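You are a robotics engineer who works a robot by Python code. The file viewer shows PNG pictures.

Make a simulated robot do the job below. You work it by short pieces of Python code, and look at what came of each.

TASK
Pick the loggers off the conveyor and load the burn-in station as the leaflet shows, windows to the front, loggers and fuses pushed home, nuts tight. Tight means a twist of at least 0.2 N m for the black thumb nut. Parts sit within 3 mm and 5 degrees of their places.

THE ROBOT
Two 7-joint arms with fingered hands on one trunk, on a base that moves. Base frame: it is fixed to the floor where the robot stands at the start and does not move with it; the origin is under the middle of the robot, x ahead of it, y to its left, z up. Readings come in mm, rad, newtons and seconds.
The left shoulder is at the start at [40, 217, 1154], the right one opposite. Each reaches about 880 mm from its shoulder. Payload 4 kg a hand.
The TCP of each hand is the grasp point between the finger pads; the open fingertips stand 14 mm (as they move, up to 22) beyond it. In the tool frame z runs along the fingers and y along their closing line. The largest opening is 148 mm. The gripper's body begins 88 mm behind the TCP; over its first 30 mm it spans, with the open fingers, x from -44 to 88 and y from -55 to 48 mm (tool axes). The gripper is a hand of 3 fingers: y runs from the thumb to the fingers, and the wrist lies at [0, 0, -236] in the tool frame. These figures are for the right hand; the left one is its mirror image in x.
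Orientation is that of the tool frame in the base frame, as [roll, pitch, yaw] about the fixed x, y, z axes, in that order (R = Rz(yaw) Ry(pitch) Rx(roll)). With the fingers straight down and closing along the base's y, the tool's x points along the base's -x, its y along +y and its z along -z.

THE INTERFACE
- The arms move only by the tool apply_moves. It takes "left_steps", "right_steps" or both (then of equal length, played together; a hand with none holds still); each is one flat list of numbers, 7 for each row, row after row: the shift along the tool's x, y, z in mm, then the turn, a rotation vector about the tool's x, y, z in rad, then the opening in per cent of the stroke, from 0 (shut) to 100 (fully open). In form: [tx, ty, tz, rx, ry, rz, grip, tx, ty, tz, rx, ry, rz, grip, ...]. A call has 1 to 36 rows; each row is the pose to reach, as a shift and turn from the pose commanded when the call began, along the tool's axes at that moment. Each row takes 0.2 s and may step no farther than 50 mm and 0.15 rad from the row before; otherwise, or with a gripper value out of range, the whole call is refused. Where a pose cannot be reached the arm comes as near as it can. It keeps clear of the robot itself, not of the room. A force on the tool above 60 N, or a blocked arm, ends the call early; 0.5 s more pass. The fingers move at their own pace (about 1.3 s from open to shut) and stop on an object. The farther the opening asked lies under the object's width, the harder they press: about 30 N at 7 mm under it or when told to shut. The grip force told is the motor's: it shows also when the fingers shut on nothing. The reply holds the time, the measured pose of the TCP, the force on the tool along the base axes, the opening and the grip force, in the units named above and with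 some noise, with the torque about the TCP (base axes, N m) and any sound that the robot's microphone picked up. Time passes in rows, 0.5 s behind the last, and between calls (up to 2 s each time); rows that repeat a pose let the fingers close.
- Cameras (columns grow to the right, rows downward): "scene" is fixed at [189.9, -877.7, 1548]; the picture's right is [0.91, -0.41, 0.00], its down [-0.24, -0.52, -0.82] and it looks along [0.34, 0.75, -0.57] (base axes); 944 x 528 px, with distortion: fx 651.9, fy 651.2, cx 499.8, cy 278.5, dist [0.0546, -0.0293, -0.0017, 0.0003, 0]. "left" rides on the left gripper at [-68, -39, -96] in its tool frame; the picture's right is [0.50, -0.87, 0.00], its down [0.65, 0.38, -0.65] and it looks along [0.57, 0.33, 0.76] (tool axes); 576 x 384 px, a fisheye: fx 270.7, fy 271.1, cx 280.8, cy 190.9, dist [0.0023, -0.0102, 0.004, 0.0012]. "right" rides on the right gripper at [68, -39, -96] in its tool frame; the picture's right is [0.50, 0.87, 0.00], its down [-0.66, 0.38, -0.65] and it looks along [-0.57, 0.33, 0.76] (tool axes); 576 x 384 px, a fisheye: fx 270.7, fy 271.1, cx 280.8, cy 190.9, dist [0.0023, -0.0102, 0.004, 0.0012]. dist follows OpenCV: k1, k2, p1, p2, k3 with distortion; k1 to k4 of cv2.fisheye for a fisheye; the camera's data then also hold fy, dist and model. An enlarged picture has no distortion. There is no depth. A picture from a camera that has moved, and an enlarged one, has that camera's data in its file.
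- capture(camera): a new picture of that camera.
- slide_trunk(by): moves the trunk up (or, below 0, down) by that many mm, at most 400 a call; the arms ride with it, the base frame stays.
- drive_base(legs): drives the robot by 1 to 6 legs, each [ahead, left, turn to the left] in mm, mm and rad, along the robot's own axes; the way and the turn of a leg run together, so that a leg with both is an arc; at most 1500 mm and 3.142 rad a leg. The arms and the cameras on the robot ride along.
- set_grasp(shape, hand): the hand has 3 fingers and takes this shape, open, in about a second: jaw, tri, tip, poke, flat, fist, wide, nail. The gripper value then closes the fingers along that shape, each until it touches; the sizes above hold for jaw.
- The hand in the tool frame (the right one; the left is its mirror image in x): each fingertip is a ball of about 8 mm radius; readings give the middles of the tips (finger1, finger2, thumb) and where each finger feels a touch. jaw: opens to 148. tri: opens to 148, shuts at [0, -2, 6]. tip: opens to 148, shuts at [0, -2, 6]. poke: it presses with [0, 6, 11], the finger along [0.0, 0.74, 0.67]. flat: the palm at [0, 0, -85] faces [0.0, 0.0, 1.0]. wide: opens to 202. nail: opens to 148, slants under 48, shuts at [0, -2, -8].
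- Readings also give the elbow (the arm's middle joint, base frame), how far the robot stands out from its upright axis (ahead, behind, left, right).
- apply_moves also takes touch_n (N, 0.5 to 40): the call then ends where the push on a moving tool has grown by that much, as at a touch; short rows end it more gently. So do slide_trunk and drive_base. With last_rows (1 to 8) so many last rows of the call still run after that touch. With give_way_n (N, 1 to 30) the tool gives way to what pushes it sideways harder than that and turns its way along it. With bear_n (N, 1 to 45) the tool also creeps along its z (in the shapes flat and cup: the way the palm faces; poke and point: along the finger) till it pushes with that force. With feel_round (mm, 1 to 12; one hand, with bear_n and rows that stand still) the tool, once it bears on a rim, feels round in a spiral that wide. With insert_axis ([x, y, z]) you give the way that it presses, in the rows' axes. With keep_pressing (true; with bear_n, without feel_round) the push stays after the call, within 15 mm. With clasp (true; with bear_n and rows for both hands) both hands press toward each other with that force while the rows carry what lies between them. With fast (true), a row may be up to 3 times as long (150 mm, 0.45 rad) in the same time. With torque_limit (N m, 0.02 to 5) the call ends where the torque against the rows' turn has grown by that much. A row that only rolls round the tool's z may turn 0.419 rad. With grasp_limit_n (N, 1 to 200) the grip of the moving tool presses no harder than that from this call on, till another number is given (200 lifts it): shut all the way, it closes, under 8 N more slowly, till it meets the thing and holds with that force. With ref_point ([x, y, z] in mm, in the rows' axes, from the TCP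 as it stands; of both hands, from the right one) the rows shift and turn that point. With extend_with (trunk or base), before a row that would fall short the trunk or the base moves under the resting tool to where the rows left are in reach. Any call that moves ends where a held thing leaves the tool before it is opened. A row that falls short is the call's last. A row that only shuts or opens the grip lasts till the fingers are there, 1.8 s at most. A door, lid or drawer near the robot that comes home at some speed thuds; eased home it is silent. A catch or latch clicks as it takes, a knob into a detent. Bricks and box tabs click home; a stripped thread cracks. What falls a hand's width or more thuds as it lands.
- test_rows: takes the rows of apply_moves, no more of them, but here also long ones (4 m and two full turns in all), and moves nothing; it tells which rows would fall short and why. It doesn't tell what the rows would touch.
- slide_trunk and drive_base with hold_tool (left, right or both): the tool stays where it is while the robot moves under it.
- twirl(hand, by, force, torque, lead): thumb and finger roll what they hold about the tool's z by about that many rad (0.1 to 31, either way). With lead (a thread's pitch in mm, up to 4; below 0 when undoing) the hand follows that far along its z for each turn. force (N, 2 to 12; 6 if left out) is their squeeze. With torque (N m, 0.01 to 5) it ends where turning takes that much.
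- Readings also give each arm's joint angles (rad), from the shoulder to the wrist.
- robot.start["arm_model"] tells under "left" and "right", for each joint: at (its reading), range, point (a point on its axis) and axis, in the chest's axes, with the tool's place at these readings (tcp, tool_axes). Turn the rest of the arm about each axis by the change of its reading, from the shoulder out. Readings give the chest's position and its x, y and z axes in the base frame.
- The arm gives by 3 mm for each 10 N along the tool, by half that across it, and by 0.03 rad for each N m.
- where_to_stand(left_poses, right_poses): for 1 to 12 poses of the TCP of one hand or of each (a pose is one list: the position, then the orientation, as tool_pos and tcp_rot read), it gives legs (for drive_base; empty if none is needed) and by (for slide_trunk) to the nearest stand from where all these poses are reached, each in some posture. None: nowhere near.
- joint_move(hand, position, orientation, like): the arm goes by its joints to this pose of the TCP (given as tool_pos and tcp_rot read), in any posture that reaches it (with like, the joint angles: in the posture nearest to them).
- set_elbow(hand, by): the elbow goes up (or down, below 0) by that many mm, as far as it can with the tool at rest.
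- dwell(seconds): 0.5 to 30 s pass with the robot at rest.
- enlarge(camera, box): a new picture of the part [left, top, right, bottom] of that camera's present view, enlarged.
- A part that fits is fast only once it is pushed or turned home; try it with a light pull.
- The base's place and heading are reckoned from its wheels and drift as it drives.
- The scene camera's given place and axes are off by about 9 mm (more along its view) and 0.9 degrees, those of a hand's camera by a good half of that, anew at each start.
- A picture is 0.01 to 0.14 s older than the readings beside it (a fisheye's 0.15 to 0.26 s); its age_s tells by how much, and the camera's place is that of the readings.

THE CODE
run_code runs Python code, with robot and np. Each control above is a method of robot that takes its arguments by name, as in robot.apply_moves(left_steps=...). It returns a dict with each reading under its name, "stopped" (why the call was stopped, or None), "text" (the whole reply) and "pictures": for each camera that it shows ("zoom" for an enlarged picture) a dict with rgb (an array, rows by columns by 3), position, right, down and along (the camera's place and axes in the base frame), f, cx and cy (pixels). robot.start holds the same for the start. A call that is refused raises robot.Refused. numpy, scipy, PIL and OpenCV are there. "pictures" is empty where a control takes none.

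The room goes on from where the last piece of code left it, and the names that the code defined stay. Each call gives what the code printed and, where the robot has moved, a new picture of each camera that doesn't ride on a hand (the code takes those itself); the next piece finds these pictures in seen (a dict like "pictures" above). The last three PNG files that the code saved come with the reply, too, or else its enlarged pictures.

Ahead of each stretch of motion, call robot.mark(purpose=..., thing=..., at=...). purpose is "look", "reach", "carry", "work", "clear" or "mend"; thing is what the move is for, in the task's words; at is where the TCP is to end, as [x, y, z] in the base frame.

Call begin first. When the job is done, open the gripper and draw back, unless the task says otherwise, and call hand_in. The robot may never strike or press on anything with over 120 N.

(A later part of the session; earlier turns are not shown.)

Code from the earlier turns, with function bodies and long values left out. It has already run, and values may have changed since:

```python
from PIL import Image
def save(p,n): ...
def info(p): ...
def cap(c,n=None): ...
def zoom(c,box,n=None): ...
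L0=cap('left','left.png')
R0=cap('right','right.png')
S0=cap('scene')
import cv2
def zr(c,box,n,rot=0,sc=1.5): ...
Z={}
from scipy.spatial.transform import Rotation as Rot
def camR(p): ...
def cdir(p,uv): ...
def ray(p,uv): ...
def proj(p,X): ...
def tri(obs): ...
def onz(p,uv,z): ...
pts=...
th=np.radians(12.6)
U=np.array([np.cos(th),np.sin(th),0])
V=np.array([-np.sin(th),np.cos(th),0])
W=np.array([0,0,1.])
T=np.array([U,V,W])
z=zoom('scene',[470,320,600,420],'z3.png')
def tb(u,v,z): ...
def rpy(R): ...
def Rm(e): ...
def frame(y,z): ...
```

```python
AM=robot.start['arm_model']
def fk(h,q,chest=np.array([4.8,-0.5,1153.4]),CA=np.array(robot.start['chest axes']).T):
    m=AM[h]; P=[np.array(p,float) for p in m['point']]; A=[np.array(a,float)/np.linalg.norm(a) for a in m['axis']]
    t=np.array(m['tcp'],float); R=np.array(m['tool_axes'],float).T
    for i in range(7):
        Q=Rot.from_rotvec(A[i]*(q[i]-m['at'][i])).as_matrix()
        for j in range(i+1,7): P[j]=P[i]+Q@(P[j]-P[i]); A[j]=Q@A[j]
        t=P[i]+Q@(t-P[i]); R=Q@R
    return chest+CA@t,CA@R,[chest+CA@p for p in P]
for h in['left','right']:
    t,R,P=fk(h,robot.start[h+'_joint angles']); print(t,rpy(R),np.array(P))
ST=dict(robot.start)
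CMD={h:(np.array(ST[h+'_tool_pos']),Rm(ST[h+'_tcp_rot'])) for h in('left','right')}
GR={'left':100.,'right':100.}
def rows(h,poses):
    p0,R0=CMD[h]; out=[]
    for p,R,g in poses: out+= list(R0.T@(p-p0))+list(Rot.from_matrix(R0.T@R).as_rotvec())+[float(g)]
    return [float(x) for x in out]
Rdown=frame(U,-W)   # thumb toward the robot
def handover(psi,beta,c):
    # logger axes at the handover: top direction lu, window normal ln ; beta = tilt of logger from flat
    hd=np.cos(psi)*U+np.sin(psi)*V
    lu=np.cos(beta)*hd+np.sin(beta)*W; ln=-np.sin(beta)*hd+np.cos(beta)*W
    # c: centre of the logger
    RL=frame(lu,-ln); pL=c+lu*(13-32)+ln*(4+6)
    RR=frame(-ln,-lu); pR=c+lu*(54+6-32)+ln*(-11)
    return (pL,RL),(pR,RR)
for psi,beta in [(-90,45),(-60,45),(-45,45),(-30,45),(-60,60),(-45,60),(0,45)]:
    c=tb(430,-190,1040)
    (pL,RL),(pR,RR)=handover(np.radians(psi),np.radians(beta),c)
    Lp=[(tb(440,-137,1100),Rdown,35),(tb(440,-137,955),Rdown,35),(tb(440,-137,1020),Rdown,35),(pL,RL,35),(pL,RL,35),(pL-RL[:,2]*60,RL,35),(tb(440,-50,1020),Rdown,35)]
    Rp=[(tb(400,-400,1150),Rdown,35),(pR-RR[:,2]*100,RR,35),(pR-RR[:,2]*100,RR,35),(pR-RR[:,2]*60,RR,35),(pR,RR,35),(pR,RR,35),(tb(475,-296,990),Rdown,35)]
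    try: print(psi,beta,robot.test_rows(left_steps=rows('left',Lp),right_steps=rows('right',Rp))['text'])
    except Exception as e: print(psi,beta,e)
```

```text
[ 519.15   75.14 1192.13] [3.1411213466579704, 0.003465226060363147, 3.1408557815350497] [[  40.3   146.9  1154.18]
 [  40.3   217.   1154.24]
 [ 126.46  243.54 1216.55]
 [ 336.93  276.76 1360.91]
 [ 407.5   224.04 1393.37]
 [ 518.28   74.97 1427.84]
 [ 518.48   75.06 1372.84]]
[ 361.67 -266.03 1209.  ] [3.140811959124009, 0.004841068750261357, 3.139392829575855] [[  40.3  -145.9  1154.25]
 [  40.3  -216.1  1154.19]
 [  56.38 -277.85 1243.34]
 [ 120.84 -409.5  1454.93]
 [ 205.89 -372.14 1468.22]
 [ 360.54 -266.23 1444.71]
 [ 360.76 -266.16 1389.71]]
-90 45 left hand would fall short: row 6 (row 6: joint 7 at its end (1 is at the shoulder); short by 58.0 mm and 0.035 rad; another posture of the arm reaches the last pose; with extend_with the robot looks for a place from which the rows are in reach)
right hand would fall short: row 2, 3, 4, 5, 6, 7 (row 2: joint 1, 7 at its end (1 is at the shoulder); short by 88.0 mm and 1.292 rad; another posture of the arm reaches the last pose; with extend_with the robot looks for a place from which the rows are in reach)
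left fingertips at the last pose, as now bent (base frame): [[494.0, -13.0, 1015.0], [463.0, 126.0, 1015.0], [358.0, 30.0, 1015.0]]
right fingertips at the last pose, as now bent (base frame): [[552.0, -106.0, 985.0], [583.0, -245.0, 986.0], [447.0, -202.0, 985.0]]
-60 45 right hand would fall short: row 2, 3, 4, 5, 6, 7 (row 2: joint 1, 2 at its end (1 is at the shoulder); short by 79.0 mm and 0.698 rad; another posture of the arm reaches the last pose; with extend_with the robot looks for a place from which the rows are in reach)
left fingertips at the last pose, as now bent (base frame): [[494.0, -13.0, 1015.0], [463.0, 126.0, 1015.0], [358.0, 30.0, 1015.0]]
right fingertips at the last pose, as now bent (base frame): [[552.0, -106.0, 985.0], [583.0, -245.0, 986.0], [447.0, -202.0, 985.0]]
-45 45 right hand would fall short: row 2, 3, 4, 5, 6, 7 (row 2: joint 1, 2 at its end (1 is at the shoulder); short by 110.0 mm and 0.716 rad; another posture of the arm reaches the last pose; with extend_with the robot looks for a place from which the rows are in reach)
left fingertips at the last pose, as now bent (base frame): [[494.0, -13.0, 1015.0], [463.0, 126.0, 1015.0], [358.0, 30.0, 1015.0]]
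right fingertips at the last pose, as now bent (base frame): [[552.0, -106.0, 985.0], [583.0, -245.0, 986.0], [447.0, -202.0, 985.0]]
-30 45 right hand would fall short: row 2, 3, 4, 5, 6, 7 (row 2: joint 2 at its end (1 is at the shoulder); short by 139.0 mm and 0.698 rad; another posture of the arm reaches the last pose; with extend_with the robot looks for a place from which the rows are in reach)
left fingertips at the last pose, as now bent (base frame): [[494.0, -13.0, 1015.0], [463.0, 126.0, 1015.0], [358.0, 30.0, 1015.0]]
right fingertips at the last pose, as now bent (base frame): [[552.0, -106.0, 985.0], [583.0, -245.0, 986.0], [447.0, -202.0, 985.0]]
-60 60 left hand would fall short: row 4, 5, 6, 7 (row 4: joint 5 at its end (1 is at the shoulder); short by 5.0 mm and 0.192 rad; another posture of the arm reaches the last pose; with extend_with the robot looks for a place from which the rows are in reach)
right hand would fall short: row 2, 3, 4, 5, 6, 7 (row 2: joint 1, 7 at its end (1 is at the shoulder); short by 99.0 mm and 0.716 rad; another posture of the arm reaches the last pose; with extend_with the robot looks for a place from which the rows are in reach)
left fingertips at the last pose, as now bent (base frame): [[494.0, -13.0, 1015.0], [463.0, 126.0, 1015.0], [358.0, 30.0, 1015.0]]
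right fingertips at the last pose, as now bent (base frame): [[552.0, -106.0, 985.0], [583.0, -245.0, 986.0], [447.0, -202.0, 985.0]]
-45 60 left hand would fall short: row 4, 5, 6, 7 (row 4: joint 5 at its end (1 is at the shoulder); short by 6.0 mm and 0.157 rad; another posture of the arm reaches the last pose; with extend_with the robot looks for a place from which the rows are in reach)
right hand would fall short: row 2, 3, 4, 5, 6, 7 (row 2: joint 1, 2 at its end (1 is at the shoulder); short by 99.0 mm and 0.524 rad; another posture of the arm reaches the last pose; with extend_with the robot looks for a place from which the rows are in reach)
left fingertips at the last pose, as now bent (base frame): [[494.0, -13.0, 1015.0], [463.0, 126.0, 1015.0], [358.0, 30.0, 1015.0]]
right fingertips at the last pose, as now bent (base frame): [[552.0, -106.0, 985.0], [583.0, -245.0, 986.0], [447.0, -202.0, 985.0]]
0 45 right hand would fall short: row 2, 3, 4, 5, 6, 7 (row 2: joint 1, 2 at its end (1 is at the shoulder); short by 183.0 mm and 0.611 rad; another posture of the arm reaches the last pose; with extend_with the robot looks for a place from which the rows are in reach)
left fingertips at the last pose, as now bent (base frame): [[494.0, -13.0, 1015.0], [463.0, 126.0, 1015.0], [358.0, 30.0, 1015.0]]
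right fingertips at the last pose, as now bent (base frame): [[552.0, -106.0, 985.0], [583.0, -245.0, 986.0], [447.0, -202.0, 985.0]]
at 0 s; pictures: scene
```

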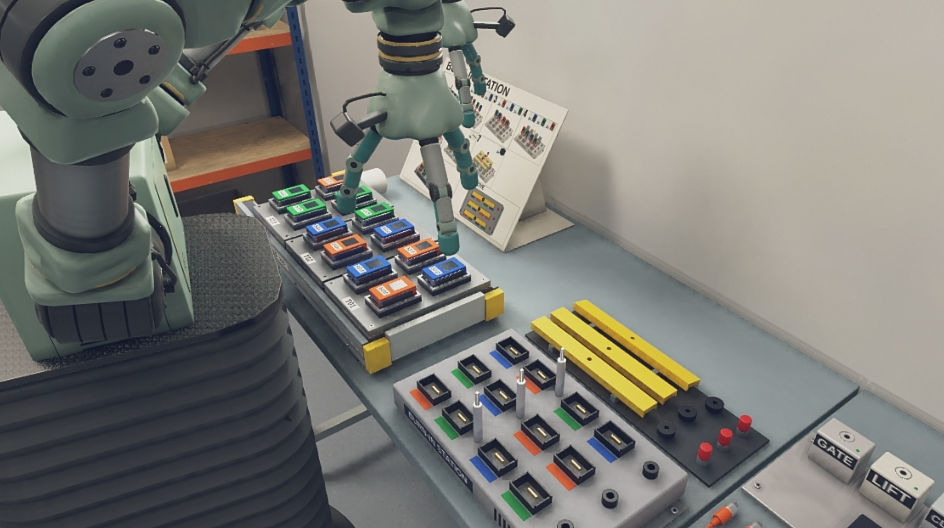

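```python
def rod(a,t):
    K=np.array([[0,-a[2],a[1]],[a[2],0,-a[0]],[-a[1],a[0],0]]); return np.eye(3)+np.sin(t)*K+(1-np.cos(t))*K@K
CA=np.array(robot.start['chest axes']).T
MD={h:(np.array(AM[h]['point'],float),np.array([np.array(a)/np.linalg.norm(a) for a in AM[h]['axis']]),np.array(AM[h]['at']),np.array(AM[h]['tcp']),np.array(AM[h]['tool_axes']).T,np.array(AM[h]['range'])) for h in AM if h in('left','right')}
def fkj(h,q,dz=0):
    P0,A0,at,t0,R0,_=MD[h]; G=CA.copy(); g=np.array([4.8+4.5,-1,1153.4+dz-2]); P=np.zeros((7,3));A=np.zeros((7,3))
    for i in range(7):
        P[i]=g+G@P0[i]; A[i]=G@A0[i]; Q=rod(A0[i],q[i]-at[i]); g=g+G@(P0[i]-Q@P0[i]); G=G@Q
    t=g+G@t0; J=np.vstack([np.cross(A,t-P).T/300,A.T]); return t,G@R0,J,P
def ik(h,p,R,q,dz=0,it=60,k=0.0):
    rg=MD[h][5]; mid=rg.mean(1); hw=(rg[:,1]-rg[:,0])/2; q=np.array(q,float)
    for _ in range(it):
        t,Rc,J,P=fkj(h,q,dz); e=np.r_[(p-t)/300,Rot.from_matrix(R@Rc.T).as_rotvec()]
        Jp=J.T@np.linalg.inv(J@J.T+1e-4*np.eye(6)); d=Jp@e
        if k: x=(q-mid)/hw; d+=(np.eye(7)-Jp@J)@(-k*x**5)
        n=np.abs(d).max(); q=np.clip(q+d*min(1,0.3/max(n,1e-9)),rg[:,0],rg[:,1])
        if n<1e-4: break
    t,Rc,J,P=fkj(h,q,dz); return q,np.linalg.norm(p-t)+300*Rot.from_matrix(R@Rc.T).magnitude(),P[3]
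def marg(h,q): rg=MD[h][5]; return np.minimum(q-rg[:,0],rg[:,1]-q).min()
rng=np.random.default_rng(0)
def sols(h,p,R,dz=0,n=25):
    rg=MD[h][5]; out=[]
    for _ in range(n):
        q,e,el=ik(h,p,R,rng.uniform(rg[:,0],rg[:,1]),dz,it=120,k=0.5)
        if e<2 and not any(np.abs(q-o[0]).max()<0.3 for o in out): out.append((q,el))
    return out
(pL,RL),(pR,RR)=handover(np.radians(-60),np.radians(45),tb(430,-190,1040))
for dz in(0,150):
  for nm,h,p,R in[('ins','right',tb(400,-400,925),Rdown),('ho','right',pR,RR),('pick','left',tb(400,50,955),Rdown),('ho','left',pL,RL)]:
    for q,el in sols(h,p,R,dz): print(dz,nm,h,q,round(marg(h,q),2),el)
```

```text
0 ins right [ 1.91  0.92 -2.03  1.85 -1.9   1.6  -2.97] 0.03 [ 278.92 -490.41 1219.8 ]
0 ins right [-0.96  2.38  0.65  1.85  2.25 -1.22  0.9 ] 0.19 [ 284.25 -456.15 1292.2 ]
0 ins right [ 1.64  0.96 -1.64  1.85  2.2  -1.87  1.26] 0.66 [ 278.24 -498.82 1166.8 ]
0 ho right [ 1.69  0.58 -1.57  1.29 -1.38  2.03 -2.21] 0.79 [ 363.86 -392.75 1191.42]
0 ho right [ 2.12 -0.33  2.48  1.29 -1.18 -2.45  1.22] 0.07 [ 357.98 -116.73 1314.46]
0 ho right [ 2.08 -0.36  2.38  1.29  0.04  2.57  2.34] 0.04 [ 359.7  -105.56 1303.5 ]
0 ho right [ 2.07  0.44 -2.36  1.29 -2.78 -1.75  1.74] 0.08 [ 352.4  -354.65 1296.09]
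0 pick left [ 1.87  0.63 -1.8   2.23 -1.91  1.66 -1.87] 0.28 [ 344.61  409.44 1236.93]
0 pick left [ 1.93  0.62 -1.88  2.23  2.21 -1.57  2.22] 0.28 [ 341.63  405.44 1254.6 ]
0 ho left [ 1.97  0.34 -1.84  2.25 -2.47  1.1  -2.03] 0.26 [ 373.86  309.95 1283.66]
0 ho left [ 1.62  0.36 -1.44  2.26  1.45 -1.54  1.6 ] 0.26 [ 396.55  317.22 1172.93]
150 ins right [ 1.16  0.91 -1.43  1.75  1.82 -1.72  1.14] 0.76 [ 272.95 -487.47 1207.75]
150 ins right [ 1.58  0.86 -2.06  1.75 -2.02  1.29 -2.82] 0.19 [ 302.17 -477.33 1290.78]
150 ho right [ 1.41  0.58 -1.56  1.28 -1.47  1.84 -2.26] 0.75 [ 363.39 -390.84 1252.2 ]
150 ho right [ 1.86  0.37 -2.53  1.28 -2.84 -1.47  1.38] 0.02 [ 384.23 -333.36 1376.56]
150 ho right [ 1.3   0.57 -1.35  1.28  2.77 -1.98  2.19] 0.09 [ 359.02 -388.   1223.15]
150 ho right [ 1.78 -0.38  2.33  1.28 -1.12 -2.24  0.92] 0.02 [ 388.67 -101.48 1355.8 ]
150 pick left [ 1.54  0.6  -1.95  2.17 -2.26  1.5  -1.74] 0.34 [ 361.69  399.47 1282.29]
150 pick left [ 1.4   0.63 -1.77  2.17  1.8  -1.69  2.31] 0.34 [ 351.22  408.91 1244.  ]
150 ho left [ 1.04  0.35 -1.35  2.21  1.05 -1.64  1.37] 0.3 [ 351.64  315.52 1127.98]
150 ho left [ 0.32 -0.24 -0.46  2.21  2.45  2.35  2.05] 0.16 [181.03 115.49 977.31]
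at 0 s; pictures: none, as the robot has not moved
```

```python
Raway=frame(-U,-W)  # thumb on the far side
def handover(psi,beta,c,uL=13.3,nL=11):
    hd=np.cos(psi)*U+np.sin(psi)*V
    lu=np.cos(beta)*hd+np.sin(beta)*W; ln=-np.sin(beta)*hd+np.cos(beta)*W
    RL=frame(lu,-ln); pL=c+lu*(uL-32)+ln*nL
    RR=frame(ln,-lu); pR=c+lu*(54+6-32)+ln*(11)
    return (pL,RL),(pR,RR)
qL=np.array([1.87,0.63,-1.8,2.23,-1.91,1.66,-1.87]); qR=np.array([1.7,0.9,-1.7,1.85,-1.5,1.7,0.2])
for u,v in[(475,-296),(328,-296),(475,-519),(328,-519)]:
    q,e,el=ik('right',tb(u,v,930),Raway,qR,k=.5,it=100); print('ins',u,v,q,round(e,1),round(marg('right',q),2),el)
for u,v in[(440,-137),(345,-137),(440,270),(345,270)]:
    q,e,el=ik('left',tb(u,v,955),Rdown,qL,k=.5,it=100); print('pick',u,v,q,round(e,1),round(marg('left',q),2),el)
for psi,beta,cu,cv in[(-60,45,430,-190),(-45,45,430,-190),(-30,45,420,-190),(-45,55,430,-190),(-45,45,400,-200),(-30,55,420,-200),(-15,55,420,-200),(0,55,420,-200),(-45,50,420,-200)]:
    (pL,RL),(pR,RR)=handover(np.radians(psi),np.radians(beta),tb(cu,cv,1030))
    a=ik('left',pL,RL,qL,k=.5,it=100); b=ik('right',pR-RR[:,2]*50,RR,qR,k=.5,it=100)
    print(psi,beta,cu,cv,'rot',round(Rot.from_matrix(RL.T@Rdown).magnitude(),2),round(Rot.from_matrix(RR.T@Raway).magnitude(),2),'\n  L',a[0],round(a[1],1),round(marg('left',a[0]),2),a[2],'\n  R',b[0],round(b[1],1),round(marg('right',b[0]),2),b[2])
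```

```text
ins 475 -296 [ 1.76  0.61 -1.83  1.65 -1.94  1.7   0.27] 0.0 0.74 [ 356.46 -402.22 1204.95]
ins 328 -296 [ 1.77  0.88 -1.77  2.25 -2.04  1.75  0.59] 0.0 0.26 [ 295.47 -480.37 1196.35]
ins 475 -519 [ 1.73  0.85 -1.83  1.22 -1.98  1.78 -0.42] 0.0 0.74 [ 306.57 -470.85 1186.8 ]
ins 328 -519 [ 1.72  1.27 -1.71  1.83 -2.13  1.89 -0.27] 0.0 0.69 [ 181.6  -556.26 1168.35]
pick 440 -137 [ 1.84  0.12 -1.82  1.64 -1.79  1.61 -1.95] 0.0 0.52 [ 399.31  229.96 1244.05]
pick 345 -137 [ 1.87  0.07 -1.77  1.92 -1.8   1.56 -1.59] 0.0 0.47 [ 396.18  211.62 1256.14]
pick 440 270 [ 1.91  1.28 -1.84  2.19 -2.07  1.9  -2.64] 0.0 0.33 [ 173.46  557.6  1189.34]
pick 345 270 [ 1.77  1.42 -1.61  2.51 -2.09  2.01 -2.48] 6.3 0.0 [ 127.43  573.17 1167.67]
-60 45 430 -190 rot 1.29 1.29 
  L [ 1.95  0.34 -1.84  2.26 -2.51  1.12 -2.03] 0.0 0.25 [ 377.46  309.75 1274.42] 
  R [ 1.82  0.55 -1.69  1.16 -1.34  2.15  0.8 ] 0.0 0.71 [ 362.54 -382.82 1228.22]
-45 45 430 -190 rot 1.1 1.1 
  L [ 2.05  0.17 -1.9   2.28 -2.59  1.33 -1.7 ] 0.0 0.24 [ 372.61  250.86 1312.36] 
  R [ 1.88  0.35 -1.92  0.9  -1.45  2.48  0.23] 0.0 0.38 [ 384.39 -314.71 1249.29]
-30 45 420 -190 rot 0.94 0.94 
  L [ 2.18 -0.03 -1.95  2.24 -2.5   1.46 -1.4 ] 0.0 0.27 [ 349.6   177.5  1351.87] 
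  R [ 1.94  0.16 -2.24  0.73 -1.59  2.83 -0.43] 0.2 0.04 [ 391.6  -249.81 1266.24]
-45 55 430 -190 rot 1.22 0.99 
  L [ 2.03  0.14 -1.99  2.38 -2.86  1.48 -1.53] 48.2 0.0 [ 378.28  240.16 1302.29] 
  R [ 1.94  0.41 -1.83  1.12 -1.45  2.26  0.51] 0.0 0.6 [ 371.65 -334.46 1269.06]
-45 45 400 -200 rot 1.1 1.1 
  L [ 2.09  0.09 -1.89  2.31 -2.59  1.37 -1.6 ] 0.0 0.2 [ 367.29  219.46 1326.23] 
  R [ 1.88  0.47 -1.85  1.11 -1.4   2.36  0.4 ] 0.0 0.5 [ 369.58 -356.41 1248.86]
-30 55 420 -200 rot 1.08 0.8 
  L [ 2.21 -0.15 -2.05  2.3  -2.76  1.58 -1.2 ] 0.1 0.11 [ 338.99  135.31 1355.05] 
  R [ 1.99  0.3  -1.99  1.02 -1.52  2.44  0.08] 0.0 0.42 [ 376.6  -297.65 1285.32]
-15 55 420 -200 rot 0.99 0.66 
  L [ 2.26 -0.3  -2.02  2.15 -2.52  1.67 -1.13] 0.0 0.1 [ 315.69   82.18 1359.24] 
  R [ 2.02  0.15 -2.15  0.91 -1.6   2.61 -0.37] 0.1 0.26 [ 380.17 -246.82 1297.08]
0 55 420 -200 rot 0.96 0.61 
  L [ 2.25 -0.4  -1.99  1.95 -2.36  1.82 -1.16] 4.1 0.0 [ 306.55   48.6  1346.07] 
  R [ 2.06  0.03 -2.29  0.86 -1.67  2.71 -0.75] 0.1 0.16 [ 377.41 -204.05 1305.8 ]
-45 50 420 -200 rot 1.16 1.04 
  L [ 2.04  0.12 -1.93  2.33 -2.77  1.42 -1.59] 0.1 0.1 [ 375.4   230.79 1309.66] 
  R [ 1.91  0.43 -1.86  1.07 -1.44  2.34  0.41] 0.0 0.52 [ 372.16 -341.39 1260.07]
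at 0 s; pictures: none, as the robot has not moved
```

```python
for dz in(110,150):
  print('dz',dz)
  for u,v in[(475,-296),(328,-296),(475,-519),(328,-519)]:
    q,e,el=ik('right',tb(u,v,930),Raway,qR,dz,k=.5,it=100); print('ins',u,v,q,round(e,1),round(marg('right',q),2),el)
  for u,v,z in[(440,-137,955),(345,-137,955),(440,270,955),(345,270,955),(345,270,1010),(345,190,1010),(345,110,1010)]:
    q,e,el=ik('left',tb(u,v,z),Rdown,qL,dz,k=.5,it=100); print('pick',u,v,z,q,round(e,1),round(marg('left',q),2),el)
  for psi,beta,cu,cv in[(-55,42,430,-200),(-45,42,420,-200),(-45,45,420,-200),(-50,45,430,-210)]:
    (pL,RL),(pR,RR)=handover(np.radians(psi),np.radians(beta),tb(cu,cv,1030))
    a=ik('left',pL,RL,qL,dz,k=.5,it=100); b=ik('right',pR-RR[:,2]*50,RR,qR,dz,k=.5,it=100)
    print(psi,beta,cu,cv,'\n  L',a[0],round(a[1],1),round(marg('left',a[0]),2),a[2],'\n  R',b[0],round(b[1],1),round(marg('right',b[0]),2),b[2])
```

```text
dz 110
ins 475 -296 [ 1.54  0.59 -1.85  1.61 -2.05  1.52  0.36] 0.0 0.72 [ 363.71 -396.56 1245.73]
ins 328 -296 [ 1.5   0.86 -1.84  2.2  -2.28  1.6   0.68] 0.0 0.31 [ 303.24 -475.21 1236.06]
ins 475 -519 [ 1.49  0.82 -1.77  1.17 -1.98  1.57 -0.34] 0.0 0.8 [ 313.2  -464.73 1234.82]
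ins 328 -519 [ 1.38  1.24 -1.64  1.78 -2.16  1.6  -0.14] 0.0 0.7 [ 188.75 -552.37 1232.64]
pick 440 -137 955 [ 1.64  0.1  -1.9   1.62 -1.95  1.48 -1.85] 0.0 0.5 [ 410.91  223.73 1276.74]
pick 345 -137 955 [ 1.65  0.04 -1.9   1.9  -2.02  1.47 -1.49] 0.0 0.44 [ 410.45  202.01 1282.  ]
pick 440 270 955 [ 1.56  1.27 -1.82  2.17 -2.21  1.63 -2.49] 0.0 0.35 [ 182.04  556.15 1253.05]
pick 345 270 955 [ 1.31  1.41 -1.62  2.5  -2.36  1.71 -2.33] 0.0 0.01 [ 131.09  571.82 1238.09]
pick 345 270 1010 [ 1.53  1.43 -1.6   2.51 -2.23  1.86 -2.41] 11.5 0.0 [ 126.76  573.63 1257.61]
pick 345 190 1010 [ 1.68  1.11 -1.79  2.51 -2.19  1.77 -2.02] 31.0 0.0 [ 231.6   531.43 1276.62]
pick 345 110 1010 [ 1.71  0.8  -1.82  2.51 -2.14  1.68 -1.73] 0.0 0.01 [ 318.79  457.73 1294.31]
-55 42 430 -200 
  L [ 1.71  0.22 -1.95  2.2  -2.82  1.28 -1.92] 0.1 0.04 [ 405.36  269.51 1300.73] 
  R [ 1.61  0.51 -1.72  1.06 -1.41  2.13  0.57] 0.0 0.73 [ 377.29 -370.63 1271.61]
-45 42 420 -200 
  L [ 1.82  0.07 -2.04  2.23 -2.85  1.41 -1.63] 0.1 0.01 [ 403.32  213.88 1338.05] 
  R [ 1.65  0.41 -1.84  0.96 -1.46  2.29  0.29] 0.0 0.57 [ 390.52 -336.66 1282.97]
-45 45 420 -200 
  L [ 1.83  0.04 -2.1   2.25 -2.86  1.43 -1.54] 48.1 0.0 [ 402.27  206.36 1342.28] 
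  R [ 1.67  0.44 -1.81  1.04 -1.46  2.22  0.39] 0.0 0.65 [ 387.01 -345.22 1288.96]
-50 45 430 -210 
  L [ 1.75  0.13 -2.02  2.21 -2.86  1.35 -1.72] 36.6 0.0 [ 406.76  236.   1316.11] 
  R [ 1.66  0.47 -1.78  1.03 -1.45  2.19  0.45] 0.0 0.67 [ 382.54 -357.24 1284.94]
dz 150
ins 475 -296 [ 1.47  0.57 -1.85  1.56 -2.08  1.46  0.37] 0.0 0.71 [ 364.48 -391.01 1260.41]
ins 328 -296 [ 1.41  0.85 -1.86  2.15 -2.35  1.54  0.7 ] 0.0 0.36 [ 303.76 -470.88 1250.85]
ins 475 -519 [ 1.41  0.8  -1.75  1.11 -1.97  1.49 -0.33] 0.0 0.82 [ 316.56 -457.33 1251.72]
ins 328 -519 [ 1.28  1.21 -1.63  1.74 -2.17  1.49 -0.1 ] 0.0 0.7 [ 194.2  -548.05 1255.77]
pick 440 -137 955 [ 1.56  0.09 -1.92  1.58 -2.    1.44 -1.84] 0.0 0.49 [ 410.95  220.05 1287.23]
pick 345 -137 955 [ 1.57  0.03 -1.94  1.86 -2.1   1.44 -1.48] 0.0 0.43 [ 410.65  199.15 1289.7 ]
pick 440 270 955 [ 1.45  1.24 -1.82  2.13 -2.25  1.52 -2.44] 0.0 0.39 [ 187.98  552.85 1276.62]
pick 345 270 955 [ 1.19  1.38 -1.64  2.45 -2.45  1.61 -2.28] 0.0 0.06 [ 136.86  569.01 1262.9 ]
pick 345 270 1010 [ 1.37  1.41 -1.61  2.51 -2.33  1.75 -2.35] 0.0 0.0 [ 129.45  572.54 1283.49]
pick 345 190 1010 [ 1.55  1.11 -1.82  2.51 -2.32  1.72 -1.99] 19.2 0.0 [ 234.64  529.76 1291.51]
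pick 345 110 1010 [ 1.61  0.79 -1.88  2.49 -2.27  1.65 -1.7 ] 0.0 0.02 [ 322.46  455.65 1304.39]
-55 42 430 -200 
  L [ 1.61  0.21 -1.99  2.17 -2.86  1.28 -1.91] 35.3 0.0 [ 407.76  267.04 1305.1 ] 
  R [ 1.54  0.51 -1.7   1.05 -1.43  2.08  0.56] 0.0 0.78 [ 378.13 -368.33 1286.91]
-45 42 420 -200 
  L [ 1.75  0.03 -2.13  2.19 -2.86  1.41 -1.57] 52.2 0.0 [ 407.79  203.38 1350.85] 
  R [ 1.58  0.41 -1.82  0.94 -1.48  2.24  0.29] 0.0 0.63 [ 391.88 -334.39 1297.13]
-45 45 420 -200 
  L [ 1.77 -0.   -2.19  2.22 -2.86  1.44 -1.47] 103.4 0.0 [ 405.98  191.59 1359.03] 
  R [ 1.59  0.44 -1.79  1.03 -1.48  2.16  0.39] 0.0 0.7 [ 388.49 -344.03 1303.11]
-50 45 430 -210 
  L [ 1.69  0.1  -2.1   2.18 -2.86  1.35 -1.67] 92.2 0.0 [ 410.03  226.63 1330.61] 
  R [ 1.58  0.47 -1.76  1.02 -1.48  2.13  0.45] 0.0 0.73 [ 383.83 -355.93 1299.53]
at 0 s; pictures: none, as the robot has not moved
```

```python
for q4 in(0.035,0.3,0.6,0.9,1.5,2.0,2.3,2.51):
    q=qR.copy(); q[3]=q4; P=fkj('right',q)[3]; print(q4,round(np.linalg.norm(P[5]-P[1])))
def ortho(p,u0,u1,v0,v1,z,res=1.0):
    # top view: up = +u, left = +v
    us=np.arange(u1,u0,-res); vs=np.arange(v1,v0,-res); uu,vv=np.meshgrid(us,vs,indexing='ij')
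    X=uu[...,None]*U+vv[...,None]*V+z*W; px=proj(p,X.reshape(-1,3)).astype(np.float32).reshape(len(us),len(vs),2)
    return cv2.remap(p['rgb'],px[...,0],px[...,1],cv2.INTER_CUBIC)
def grid(im,u0,u1,v0,v1,res,step=50):
    im=im.copy()
    for u in np.arange(np.ceil(u0/step)*step,u1,step):
        y=int(round((u1-u)/res)); im[y:y+1,::3]=(255,0,255); cv2.putText(im,'%d'%u,(2,y-2),0,0.4,(255,0,255))
    for v in np.arange(np.ceil(v0/step)*step,v1,step):
        x=int(round((v1-v)/res)); im[::3,x:x+1]=(255,0,255); cv2.putText(im,'%d'%v,(x+2,12),0,0.35,(255,0,255))
    return im
Image.fromarray(grid(ortho(S0,100,900,-800,400,830,1.2),100,900,-800,400,1.2,100)).save('z1.png')
Image.fromarray(grid(ortho(R0,0,900,-800,400,830,1.2),0,900,-800,400,1.2,100)).save('z2.png')
Z['r_base']=zoom('right',[300,0,576,200],'z3.png')
```

```text
0.035 644
0.3 645
0.6 633
0.9 606
1.5 515
2.0 405
2.3 327
2.51 270
at 0 s; pictures: z1.png, z2.png, z3.png
```

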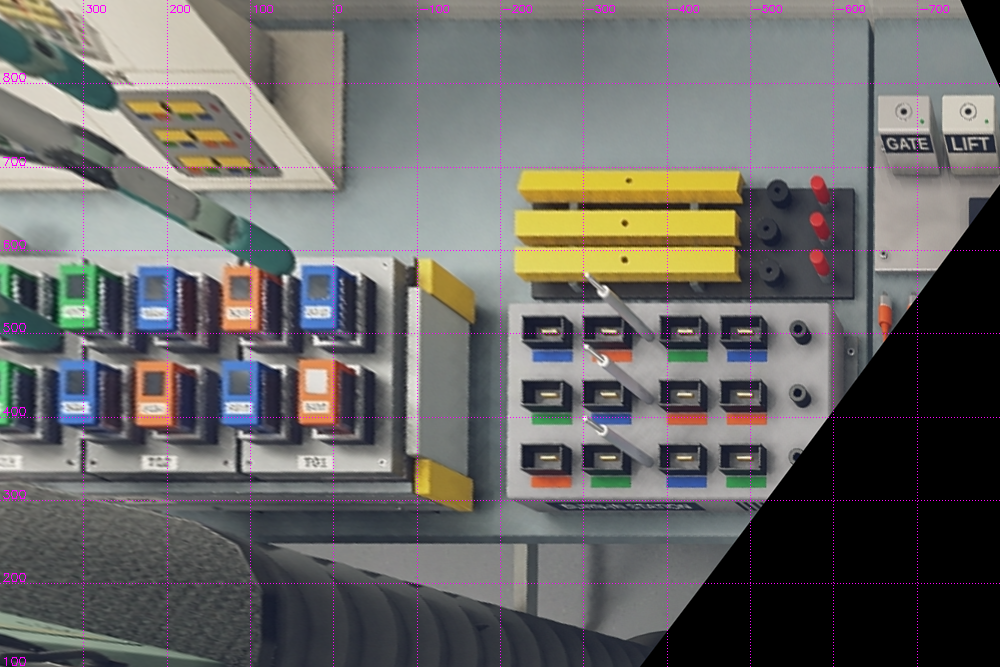

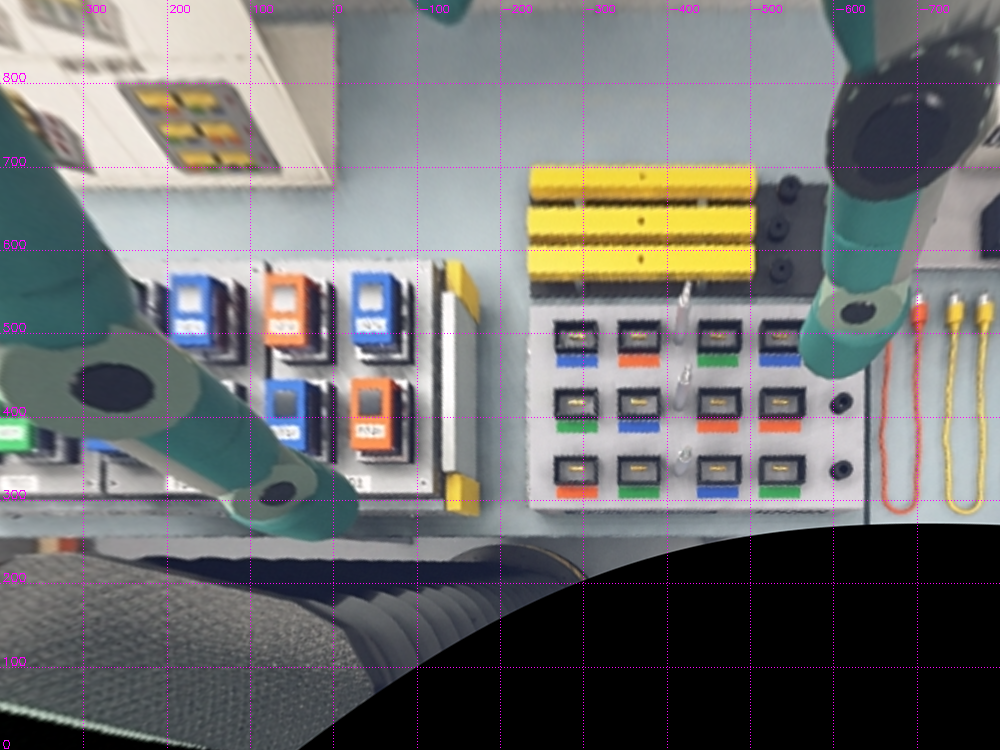

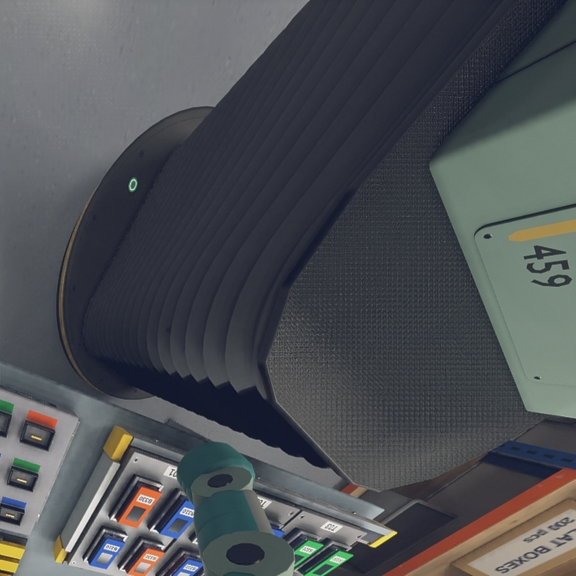

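```python
zoom('scene',[270,340,520,528],'z1.png')
zoom('left',[330,60,576,330],'z2.png')
zoom('right',[150,0,400,90],'z3.png')
for z in(0,100,200,300): print(z,T@onz(S0,(317,434),z),T@onz(S0,(365,412),z))
print(*tri([(S0,(283,285)),(Z['r_base'],(259,365))]))
# stand: work in table frame with the robot square to the table
def loc(p,R,ub,vb): return T@p-np.array([ub,vb,0]),T@R
def chk(name,h,p,R,ub,vb,dz,q0):
    pp,RR_=loc(p,R,ub,vb); q,e,el=ik(h,pp,RR_,q0,dz,k=.5,it=120); print('  ',name,q,round(e,1),round(marg(h,q),2),el); return q
for ub,vb,dz in[(0,-230,-80),(0,-230,0)]:
  print(ub,vb,dz)
  for u,v,z in[(486,-296,930),(339,-296,930),(339,-450,990),(486,-519,930),(339,-519,990),(325,-583,960),(660,-541,845),(660,-590,855),(668,-369,850),(328,-408,1000)]:
    chk('R%d %d'%(u,v),'right',tb(u,v,z),Raway,ub,vb,dz,qR)
  for u,v,z in[(440,-137,955),(345,-137,955),(345,-57,1000),(345,30,1000),(440,270,955),(345,270,955)]:
    chk('L%d %d'%(u,v),'left',tb(u,v,z),Rdown,ub,vb,dz,qL)
  for psi,beta,cu,cv in[(-60,45,430,-230),(-45,45,420,-230),(-35,45,420,-230)]:
    (pL,RL),(pR,RR)=handover(np.radians(psi),np.radians(beta),tb(cu,cv,1030))
    chk('HL%d'%psi,'left',pL,RL,ub,vb,dz,qL); chk('HR','right',pR-RR[:,2]*50,RR,ub,vb,dz,qR)
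```

```text
0 [371.43 538.1    0.  ] [530.61 531.27   0.  ]
100 [347.03 445.33 100.  ] [495.94 438.94 100.  ]
200 [322.64 352.56 200.  ] [461.26 346.61 200.  ]
300 [298.25 259.79 300.  ] [426.59 254.28 300.  ]
[ 219.19 -136.27 1055.25] [0.79 0.79]
0 -230 -80
   R486 -296 [ 1.93  0.37 -1.79  1.69 -1.79  1.75  0.73] 0.0 0.77 [ 375.9  -321.77 1189.22]
   R339 -296 [ 1.97  0.43 -1.68  2.24 -1.75  1.68  1.25] 0.0 0.27 [ 363.39 -341.82 1203.34]
   R339 -450 [ 2.12  0.91 -1.65  2.28 -1.74  1.98  0.72] 0.0 0.23 [ 258.36 -486.22 1198.94]
   R486 -519 [ 1.95  0.89 -1.82  1.78 -1.94  1.91  0.25] 0.0 0.73 [ 283.11 -481.07 1159.52]
   R339 -519 [ 2.15  1.1  -1.69  2.25 -1.85  2.12  0.44] 0.0 0.26 [ 206.52 -529.49 1173.68]
   R325 -583 [ 2.08  1.31 -1.68  2.27 -2.01  2.22  0.19] 0.0 0.24 [ 152.48 -562.37 1128.66]
   R660 -541 [ 1.67  0.46 -1.83  0.74 -1.91  1.8  -0.3 ] 0.0 0.7 [ 384.2  -352.82 1097.09]
   R660 -590 [ 1.67  0.48 -1.84  0.61 -1.92  1.84 -0.47] 0.0 0.58 [ 380.67 -361.11 1098.19]
   R668 -369 [ 1.67  0.15 -1.83  0.67 -1.89  1.81 -0.08] 0.0 0.56 [ 409.35 -243.91 1099.22]
   R328 -408 [ 2.12  0.78 -1.61  2.29 -1.66  1.92  0.88] 0.0 0.22 [ 283.37 -453.33 1218.54]
   L440 -137 [ 2.02  0.47 -1.79  1.89 -1.72  1.74 -2.33] 0.0 0.62 [ 351.89  357.13 1214.37]
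   L345 -137 [ 2.03  0.52 -1.68  2.23 -1.7   1.72 -2.  ] 0.0 0.28 [ 343.41  371.12 1217.86]
   L345 -57 [ 2.14  0.76 -1.66  2.24 -1.67  1.9  -2.29] 0.0 0.28 [ 286.73  446.05 1224.08]
   L345 30 [ 2.21  1.01 -1.75  2.24 -1.76  2.03 -2.6 ] 0.0 0.28 [ 224.51  509.47 1199.29]
   L440 270 [ 2.33  1.21 -2.23  1.57 -1.99  2.02 -3.  ] 157.3 0.0 [ 166.46  549.97 1163.15]
   L345 270 [ 2.3   1.5  -1.95  1.9  -2.33  2.41 -3.  ] 193.3 0.0 [  92.72  578.72 1100.05]
   HL-60 [ 2.13  0.73 -1.79  2.33 -1.88  0.87 -2.65] 0.0 0.18 [ 295.74  437.25 1222.48]
   HR [ 1.87  0.55 -1.46  1.43 -1.21  1.82  1.5 ] 0.0 0.95 [ 356.76 -380.57 1173.04]
   HL-45 [ 2.14  0.63 -1.7   2.46 -2.2   1.18 -2.19] 0.0 0.05 [ 311.06  407.47 1236.29]
   HR [ 1.92  0.41 -1.59  1.23 -1.22  2.08  1.07] 0.0 0.79 [ 371.26 -333.88 1190.72]
   HL-35 [ 2.17  0.53 -1.7   2.5  -2.31  1.35 -1.96] 0.0 0.02 [ 319.37  374.05 1256.8 ]
   HR [ 1.96  0.28 -1.71  1.04 -1.28  2.3   0.7 ] 0.0 0.56 [ 378.38 -290.32 1205.12]
0 -230 0
   R486 -296 [ 1.78  0.37 -1.82  1.74 -1.9   1.64  0.83] 0.0 0.74 [ 389.49 -323.19 1216.98]
   R339 -296 [ 1.8   0.41 -1.78  2.29 -1.96  1.6   1.37] 0.0 0.23 [ 383.74 -335.19 1225.89]
   R339 -450 [ 1.92  0.93 -1.7   2.39 -1.9   1.85  0.86] 0.0 0.12 [ 273.93 -491.72 1230.76]
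   R486 -519 [ 1.76  0.91 -1.8   1.82 -2.02  1.76  0.35] 0.0 0.69 [ 289.84 -486.17 1192.8 ]
   R339 -519 [ 1.91  1.15 -1.69  2.36 -1.98  1.96  0.56] 0.0 0.16 [ 212.6  -537.62 1208.27]
   R325 -583 [ 1.75  1.36 -1.6   2.35 -2.12  2.02  0.31] 0.0 0.17 [ 148.06 -567.81 1170.36]
   R660 -541 [ 1.52  0.44 -1.79  0.69 -1.91  1.65 -0.26] 0.0 0.65 [ 386.89 -346.07 1128.27]
   R660 -590 [ 1.52  0.47 -1.79  0.57 -1.91  1.69 -0.42] 0.0 0.53 [ 383.41 -355.24 1130.12]
   R668 -369 [ 1.53  0.14 -1.81  0.62 -1.9   1.67 -0.03] 0.0 0.54 [ 410.04 -237.33 1129.02]
   R328 -408 [ 1.94  0.79 -1.68  2.41 -1.84  1.8   1.03] 0.0 0.1 [ 304.51 -456.09 1249.99]
   L440 -137 [ 1.88  0.47 -1.85  1.95 -1.84  1.61 -2.2 ] 0.0 0.56 [ 369.56  357.57 1246.67]
   L345 -137 [ 1.88  0.5  -1.79  2.3  -1.88  1.61 -1.86] 0.0 0.21 [ 365.45  365.7  1248.21]
   L345 -57 [ 1.98  0.77 -1.74  2.35 -1.82  1.75 -2.14] 0.0 0.17 [ 306.94  448.76 1260.03]
   L345 30 [ 2.02  1.04 -1.79  2.35 -1.89  1.86 -2.46] 0.0 0.17 [ 236.17  517.37 1236.7 ]
   L440 270 [ 2.07  1.28 -2.1   1.64 -2.01  1.83 -3.  ] 120.1 0.0 [ 166.97  558.38 1201.9 ]
   L345 270 [ 1.49  1.56 -1.36  1.96 -2.23  2.09 -3.  ] 133.3 0.0 [  79.94  581.23 1155.63]
   HL-60 [ 1.96  0.71 -1.89  2.41 -2.25  0.84 -2.43] 0.0 0.11 [ 320.88  433.89 1256.18]
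   HR [ 1.71  0.59 -1.45  1.55 -1.26  1.68  1.53] 0.0 0.96 [ 361.29 -394.79 1201.7 ]
   HL-45 [ 1.9   0.6  -1.77  2.51 -2.58  1.29 -2.1 ] 24.7 0.0 [ 347.13  399.85 1248.48]
   HR [ 1.77  0.46 -1.56  1.36 -1.26  1.92  1.13] 0.0 0.86 [ 379.49 -350.42 1218.87]
   HL-35 [ 1.99  0.47 -1.84  2.51 -2.68  1.46 -1.84] 48.9 0.0 [ 357.71  356.9  1281.3 ]
   HR [ 1.81  0.34 -1.67  1.19 -1.29  2.1   0.82] 0.0 0.74 [ 389.71 -310.25 1233.69]
at 0 s; pictures: z1.png, z2.png, z3.png
```

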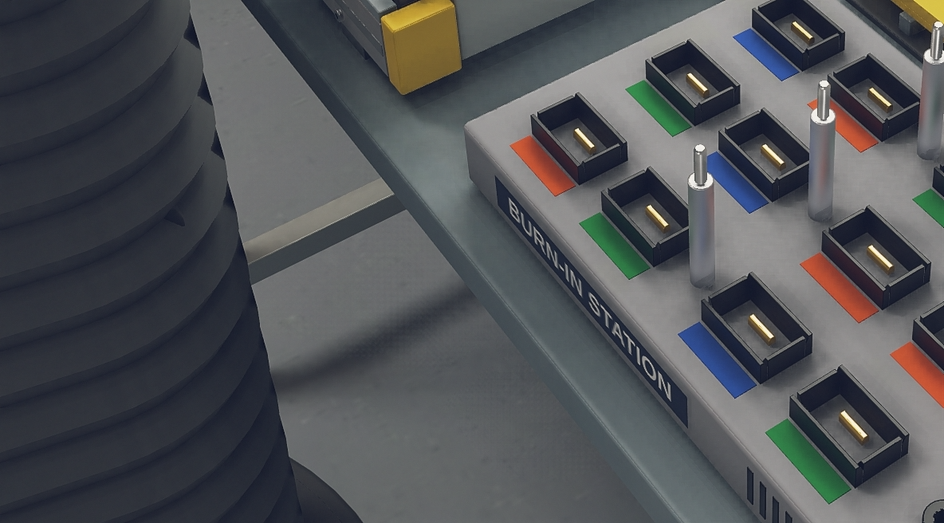

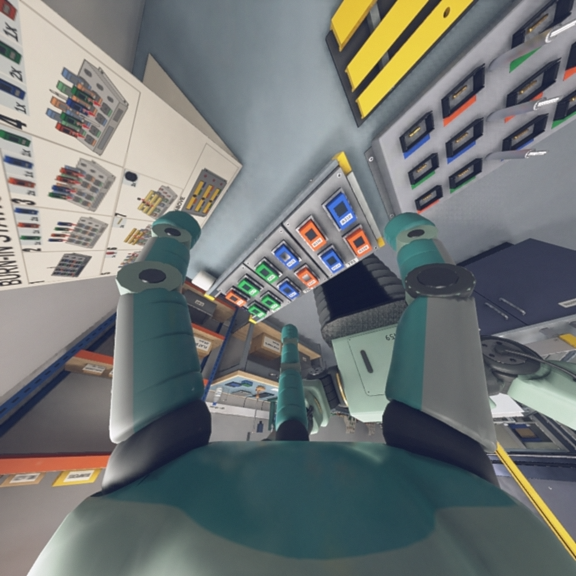

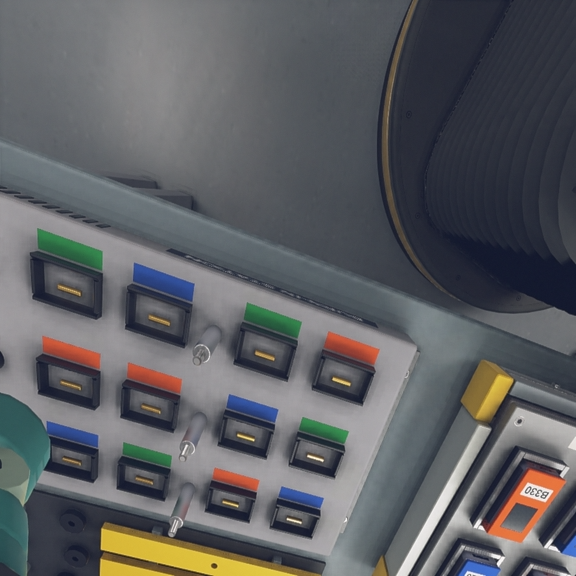

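```python
def orthoxy(p,x0,x1,y0,y1,z,res=1.0):
    xs=np.arange(x1,x0,-res); ys=np.arange(y1,y0,-res); uu,vv=np.meshgrid(xs,ys,indexing='ij')
    X=np.stack([uu,vv,np.full_like(uu,z)],-1); px=proj(p,X.reshape(-1,3)).astype(np.float32).reshape(len(xs),len(ys),2)
    return cv2.remap(p['rgb'],px[...,0],px[...,1],cv2.INTER_CUBIC)
print(*tri([(S0,(160,135)),(R0,(566,150))]))
ims=[grid(orthoxy(p,-100,400,-300,300,1055,1.5),-100,400,-300,300,1.5,50) for p in(S0,R0,L0)]
Image.fromarray(np.hstack(ims)).save('z1.png')
zoom('left',[320,120,500,330],'z2.png')
print(T@onz(robot.enlarge(camera='right',box=[150,0,400,90])['pictures']['zoom'],(190,198),0))
```

```text
[ 144.66  143.36 1121.12] [55.54 55.54]
[ 296.49 -591.06    0.  ]
at 0 s; pictures: z1.png, z2.png
```

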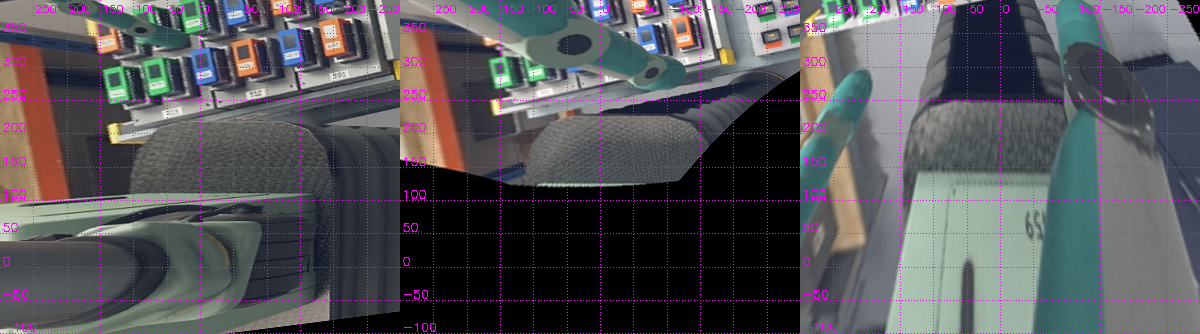

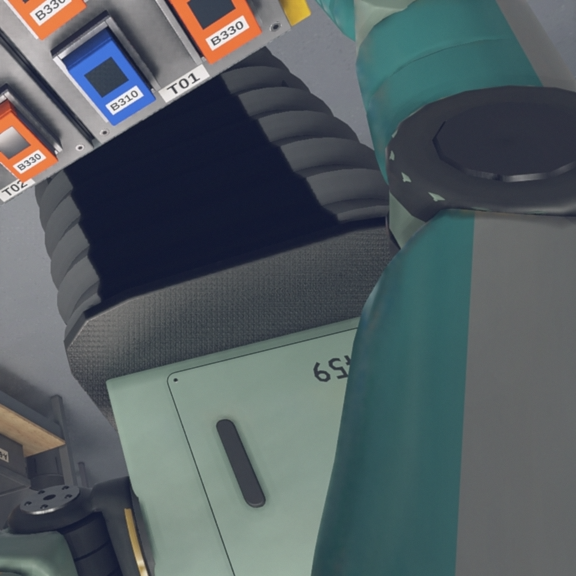

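```python
for dz in(-100,-150):
  print('dz',dz)
  for u,v,z in[(486,-296,930),(339,-296,1010),(486,-519,930),(486,-519,1010),(339,-519,1010)]:
    q,e,el=ik('right',tb(u,v,z),Raway,qR,dz,k=.5,it=100); print('ins',u,v,q,round(e,1),round(marg('right',q),2),el)
  for u,v,z in[(440,-137,955),(345,-137,955),(440,270,955),(345,270,955),(345,270,1010),(345,190,955),(345,190,1010)]:
    q,e,el=ik('left',tb(u,v,z),Rdown,qL,dz,k=.5,it=100); print('pick',u,v,z,q,round(e,1),round(marg('left',q),2),el)
  for psi,beta,cu,cv in[(-55,45,430,-200),(-45,45,420,-200),(-45,50,420,-200),(-50,50,430,-210)]:
    (pL,RL),(pR,RR)=handover(np.radians(psi),np.radians(beta),tb(cu,cv,1030))
    a=ik('left',pL,RL,qL,dz,k=.5,it=100); b=ik('right',pR-RR[:,2]*50,RR,qR,dz,k=.5,it=100)
    print(psi,beta,cu,cv,'\n  L',a[0],round(a[1],1),round(marg('left',a[0]),2),a[2],'\n  R',b[0],round(b[1],1),round(marg('right',b[0]),2),b[2])
```

```text
dz -100
ins 486 -296 [ 1.95  0.56 -1.83  1.54 -1.84  1.86  0.11] 0.0 0.73 [ 348.41 -387.34 1166.39]
ins 339 -296 [ 2.19  0.81 -1.73  2.02 -1.74  2.04  0.29] 0.0 0.5 [ 269.32 -461.34 1207.32]
ins 486 -519 [ 1.93  0.76 -1.91  1.08 -1.96  1.98 -0.59] 0.0 0.66 [ 313.19 -448.9  1143.68]
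ins 486 -519 [ 2.08  0.67 -2.    0.91 -1.96  2.16 -0.79] 0.0 0.57 [ 314.85 -423.32 1189.01]
ins 339 -519 [ 2.3   1.1  -1.98  1.61 -2.08  2.28 -0.57] 0.0 0.58 [ 193.6  -530.35 1169.56]
pick 440 -137 955 [ 2.02  0.11 -1.75  1.55 -1.66  1.76 -2.1 ] 0.0 0.52 [ 376.73  228.76 1207.01]
pick 345 -137 955 [ 2.06  0.09 -1.66  1.83 -1.62  1.69 -1.76] 0.0 0.49 [ 369.78  219.29 1221.54]
pick 440 270 955 [ 2.24  1.21 -1.91  2.09 -1.96  2.13 -2.79] 0.0 0.21 [ 171.4   548.92 1140.23]
pick 345 270 955 [ 2.2   1.35 -1.67  2.41 -1.91  2.26 -2.63] 0.0 0.1 [ 135.03  566.28 1113.76]
pick 345 270 1010 [ 2.41  1.28 -1.74  2.3  -1.86  2.39 -2.73] 0.0 0.21 [ 136.65  558.5  1146.41]
pick 345 190 955 [ 2.13  1.08 -1.63  2.44 -1.75  2.02 -2.23] 0.0 0.07 [ 213.32  525.38 1154.57]
pick 345 190 1010 [ 2.26  1.05 -1.62  2.33 -1.68  2.15 -2.34] 0.0 0.18 [ 205.75  518.12 1184.11]
-55 45 430 -200 
  L [ 2.21  0.3  -1.77  2.15 -2.15  1.1  -2.08] 0.0 0.36 [ 336.15  295.82 1259.84] 
  R [ 2.04  0.38 -1.94  0.83 -1.44  2.63  0.29] 0.1 0.23 [ 360.48 -327.82 1201.73]
-45 45 420 -200 
  L [ 2.26  0.2  -1.76  2.17 -2.22  1.26 -1.87] 0.0 0.34 [ 329.87  260.25 1278.28] 
  R [ 2.1  -0.4  -2.57  0.03 -2.01  2.86 -2.16] 694.3 0.0 [ 341.63  -58.79 1198.37]
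-45 50 420 -200 
  L [ 2.25  0.2  -1.78  2.24 -2.38  1.29 -1.76] 0.0 0.27 [ 332.57  260.27 1274.83] 
  R [ 2.12  0.29 -2.1   0.82 -1.51  2.75 -0.01] 0.1 0.11 [ 357.09 -297.52 1226.29]
-50 50 430 -210 
  L [ 2.2   0.24 -1.78  2.2  -2.36  1.2  -1.86] 0.0 0.31 [ 340.35  274.34 1261.  ] 
  R [ 2.1   0.33 -2.06  0.8  -1.51  2.72  0.08] 0.1 0.15 [ 357.19 -308.54 1220.55]
dz -150
ins 486 -296 [ 2.05  0.54 -1.85  1.47 -1.8   1.95  0.02] 0.0 0.72 [ 340.27 -378.52 1146.62]
ins 339 -296 [ 2.3   0.77 -1.75  1.91 -1.71  2.13  0.18] 0.0 0.6 [ 257.69 -450.9  1187.02]
ins 486 -519 [ 2.03  0.71 -1.96  0.99 -1.95  2.09 -0.7 ] 0.0 0.6 [ 313.64 -434.96 1122.24]
ins 486 -519 [ 2.15  0.58 -2.07  0.73 -1.97  2.3  -0.97] 0.0 0.5 [ 320.04 -395.89 1164.9 ]
ins 339 -519 [ 2.43  1.03 -2.07  1.5  -2.06  2.37 -0.69] 0.0 0.49 [ 193.37 -515.31 1154.06]
pick 440 -137 955 [ 2.11  0.1  -1.74  1.47 -1.62  1.86 -2.2 ] 0.0 0.5 [ 362.02  224.21 1185.52]
pick 345 -137 955 [ 2.15  0.09 -1.62  1.75 -1.56  1.78 -1.86] 0.0 0.49 [ 353.27  220.54 1200.  ]
pick 440 270 955 [ 2.4   1.16 -1.96  2.01 -1.92  2.23 -2.88] 0.0 0.12 [ 169.21  540.18 1120.66]
pick 345 270 955 [ 2.39  1.29 -1.73  2.31 -1.86  2.38 -2.72] 0.0 0.2 [ 136.72  559.35 1093.21]
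pick 345 270 1010 [ 2.59  1.21 -1.84  2.18 -1.84  2.49 -2.85] 0.1 0.16 [ 132.65  548.13 1130.98]
pick 345 190 955 [ 2.25  1.05 -1.62  2.34 -1.68  2.13 -2.33] 0.0 0.17 [ 206.49  518.91 1131.38]
pick 345 190 1010 [ 2.39  1.   -1.63  2.21 -1.65  2.26 -2.46] 0.0 0.31 [ 197.08  508.72 1162.51]
-55 45 430 -200 
  L [ 2.27  0.32 -1.7   2.07 -1.97  1.13 -2.24] 0.0 0.45 [ 319.52  301.98 1229.17] 
  R [ 2.23 -0.32 -2.42  0.22 -1.82  2.68 -1.4 ] 621.6 0.08 [ 327.08  -82.58 1193.86]
-45 45 420 -200 
  L [ 2.32  0.23 -1.68  2.09 -2.06  1.28 -2.03] 0.0 0.43 [ 312.76  270.4  1246.3 ] 
  R [ 2.19 -0.4  -2.57  0.03 -1.93  2.86 -1.89] 649.7 0.0 [ 327.79  -58.79 1173.64]
-45 50 420 -200 
  L [ 2.32  0.24 -1.7   2.16 -2.21  1.28 -1.9 ] 0.0 0.35 [ 312.95  272.77 1245.55] 
  R [ 2.29 -0.35 -2.43  0.23 -1.9   2.69 -1.73] 644.9 0.05 [ 314.17  -74.03 1205.9 ]
-50 50 430 -210 
  L [ 2.29  0.26 -1.72  2.12 -2.17  1.17 -2.  ] 0.0 0.39 [ 319.84  283.36 1234.95] 
  R [ 2.13 -0.4  -2.57  0.03 -2.02  2.86 -2.27] 736.1 0.0 [ 337.94  -58.79 1155.63]
at 0 s; pictures: none, as the robot has not moved
```

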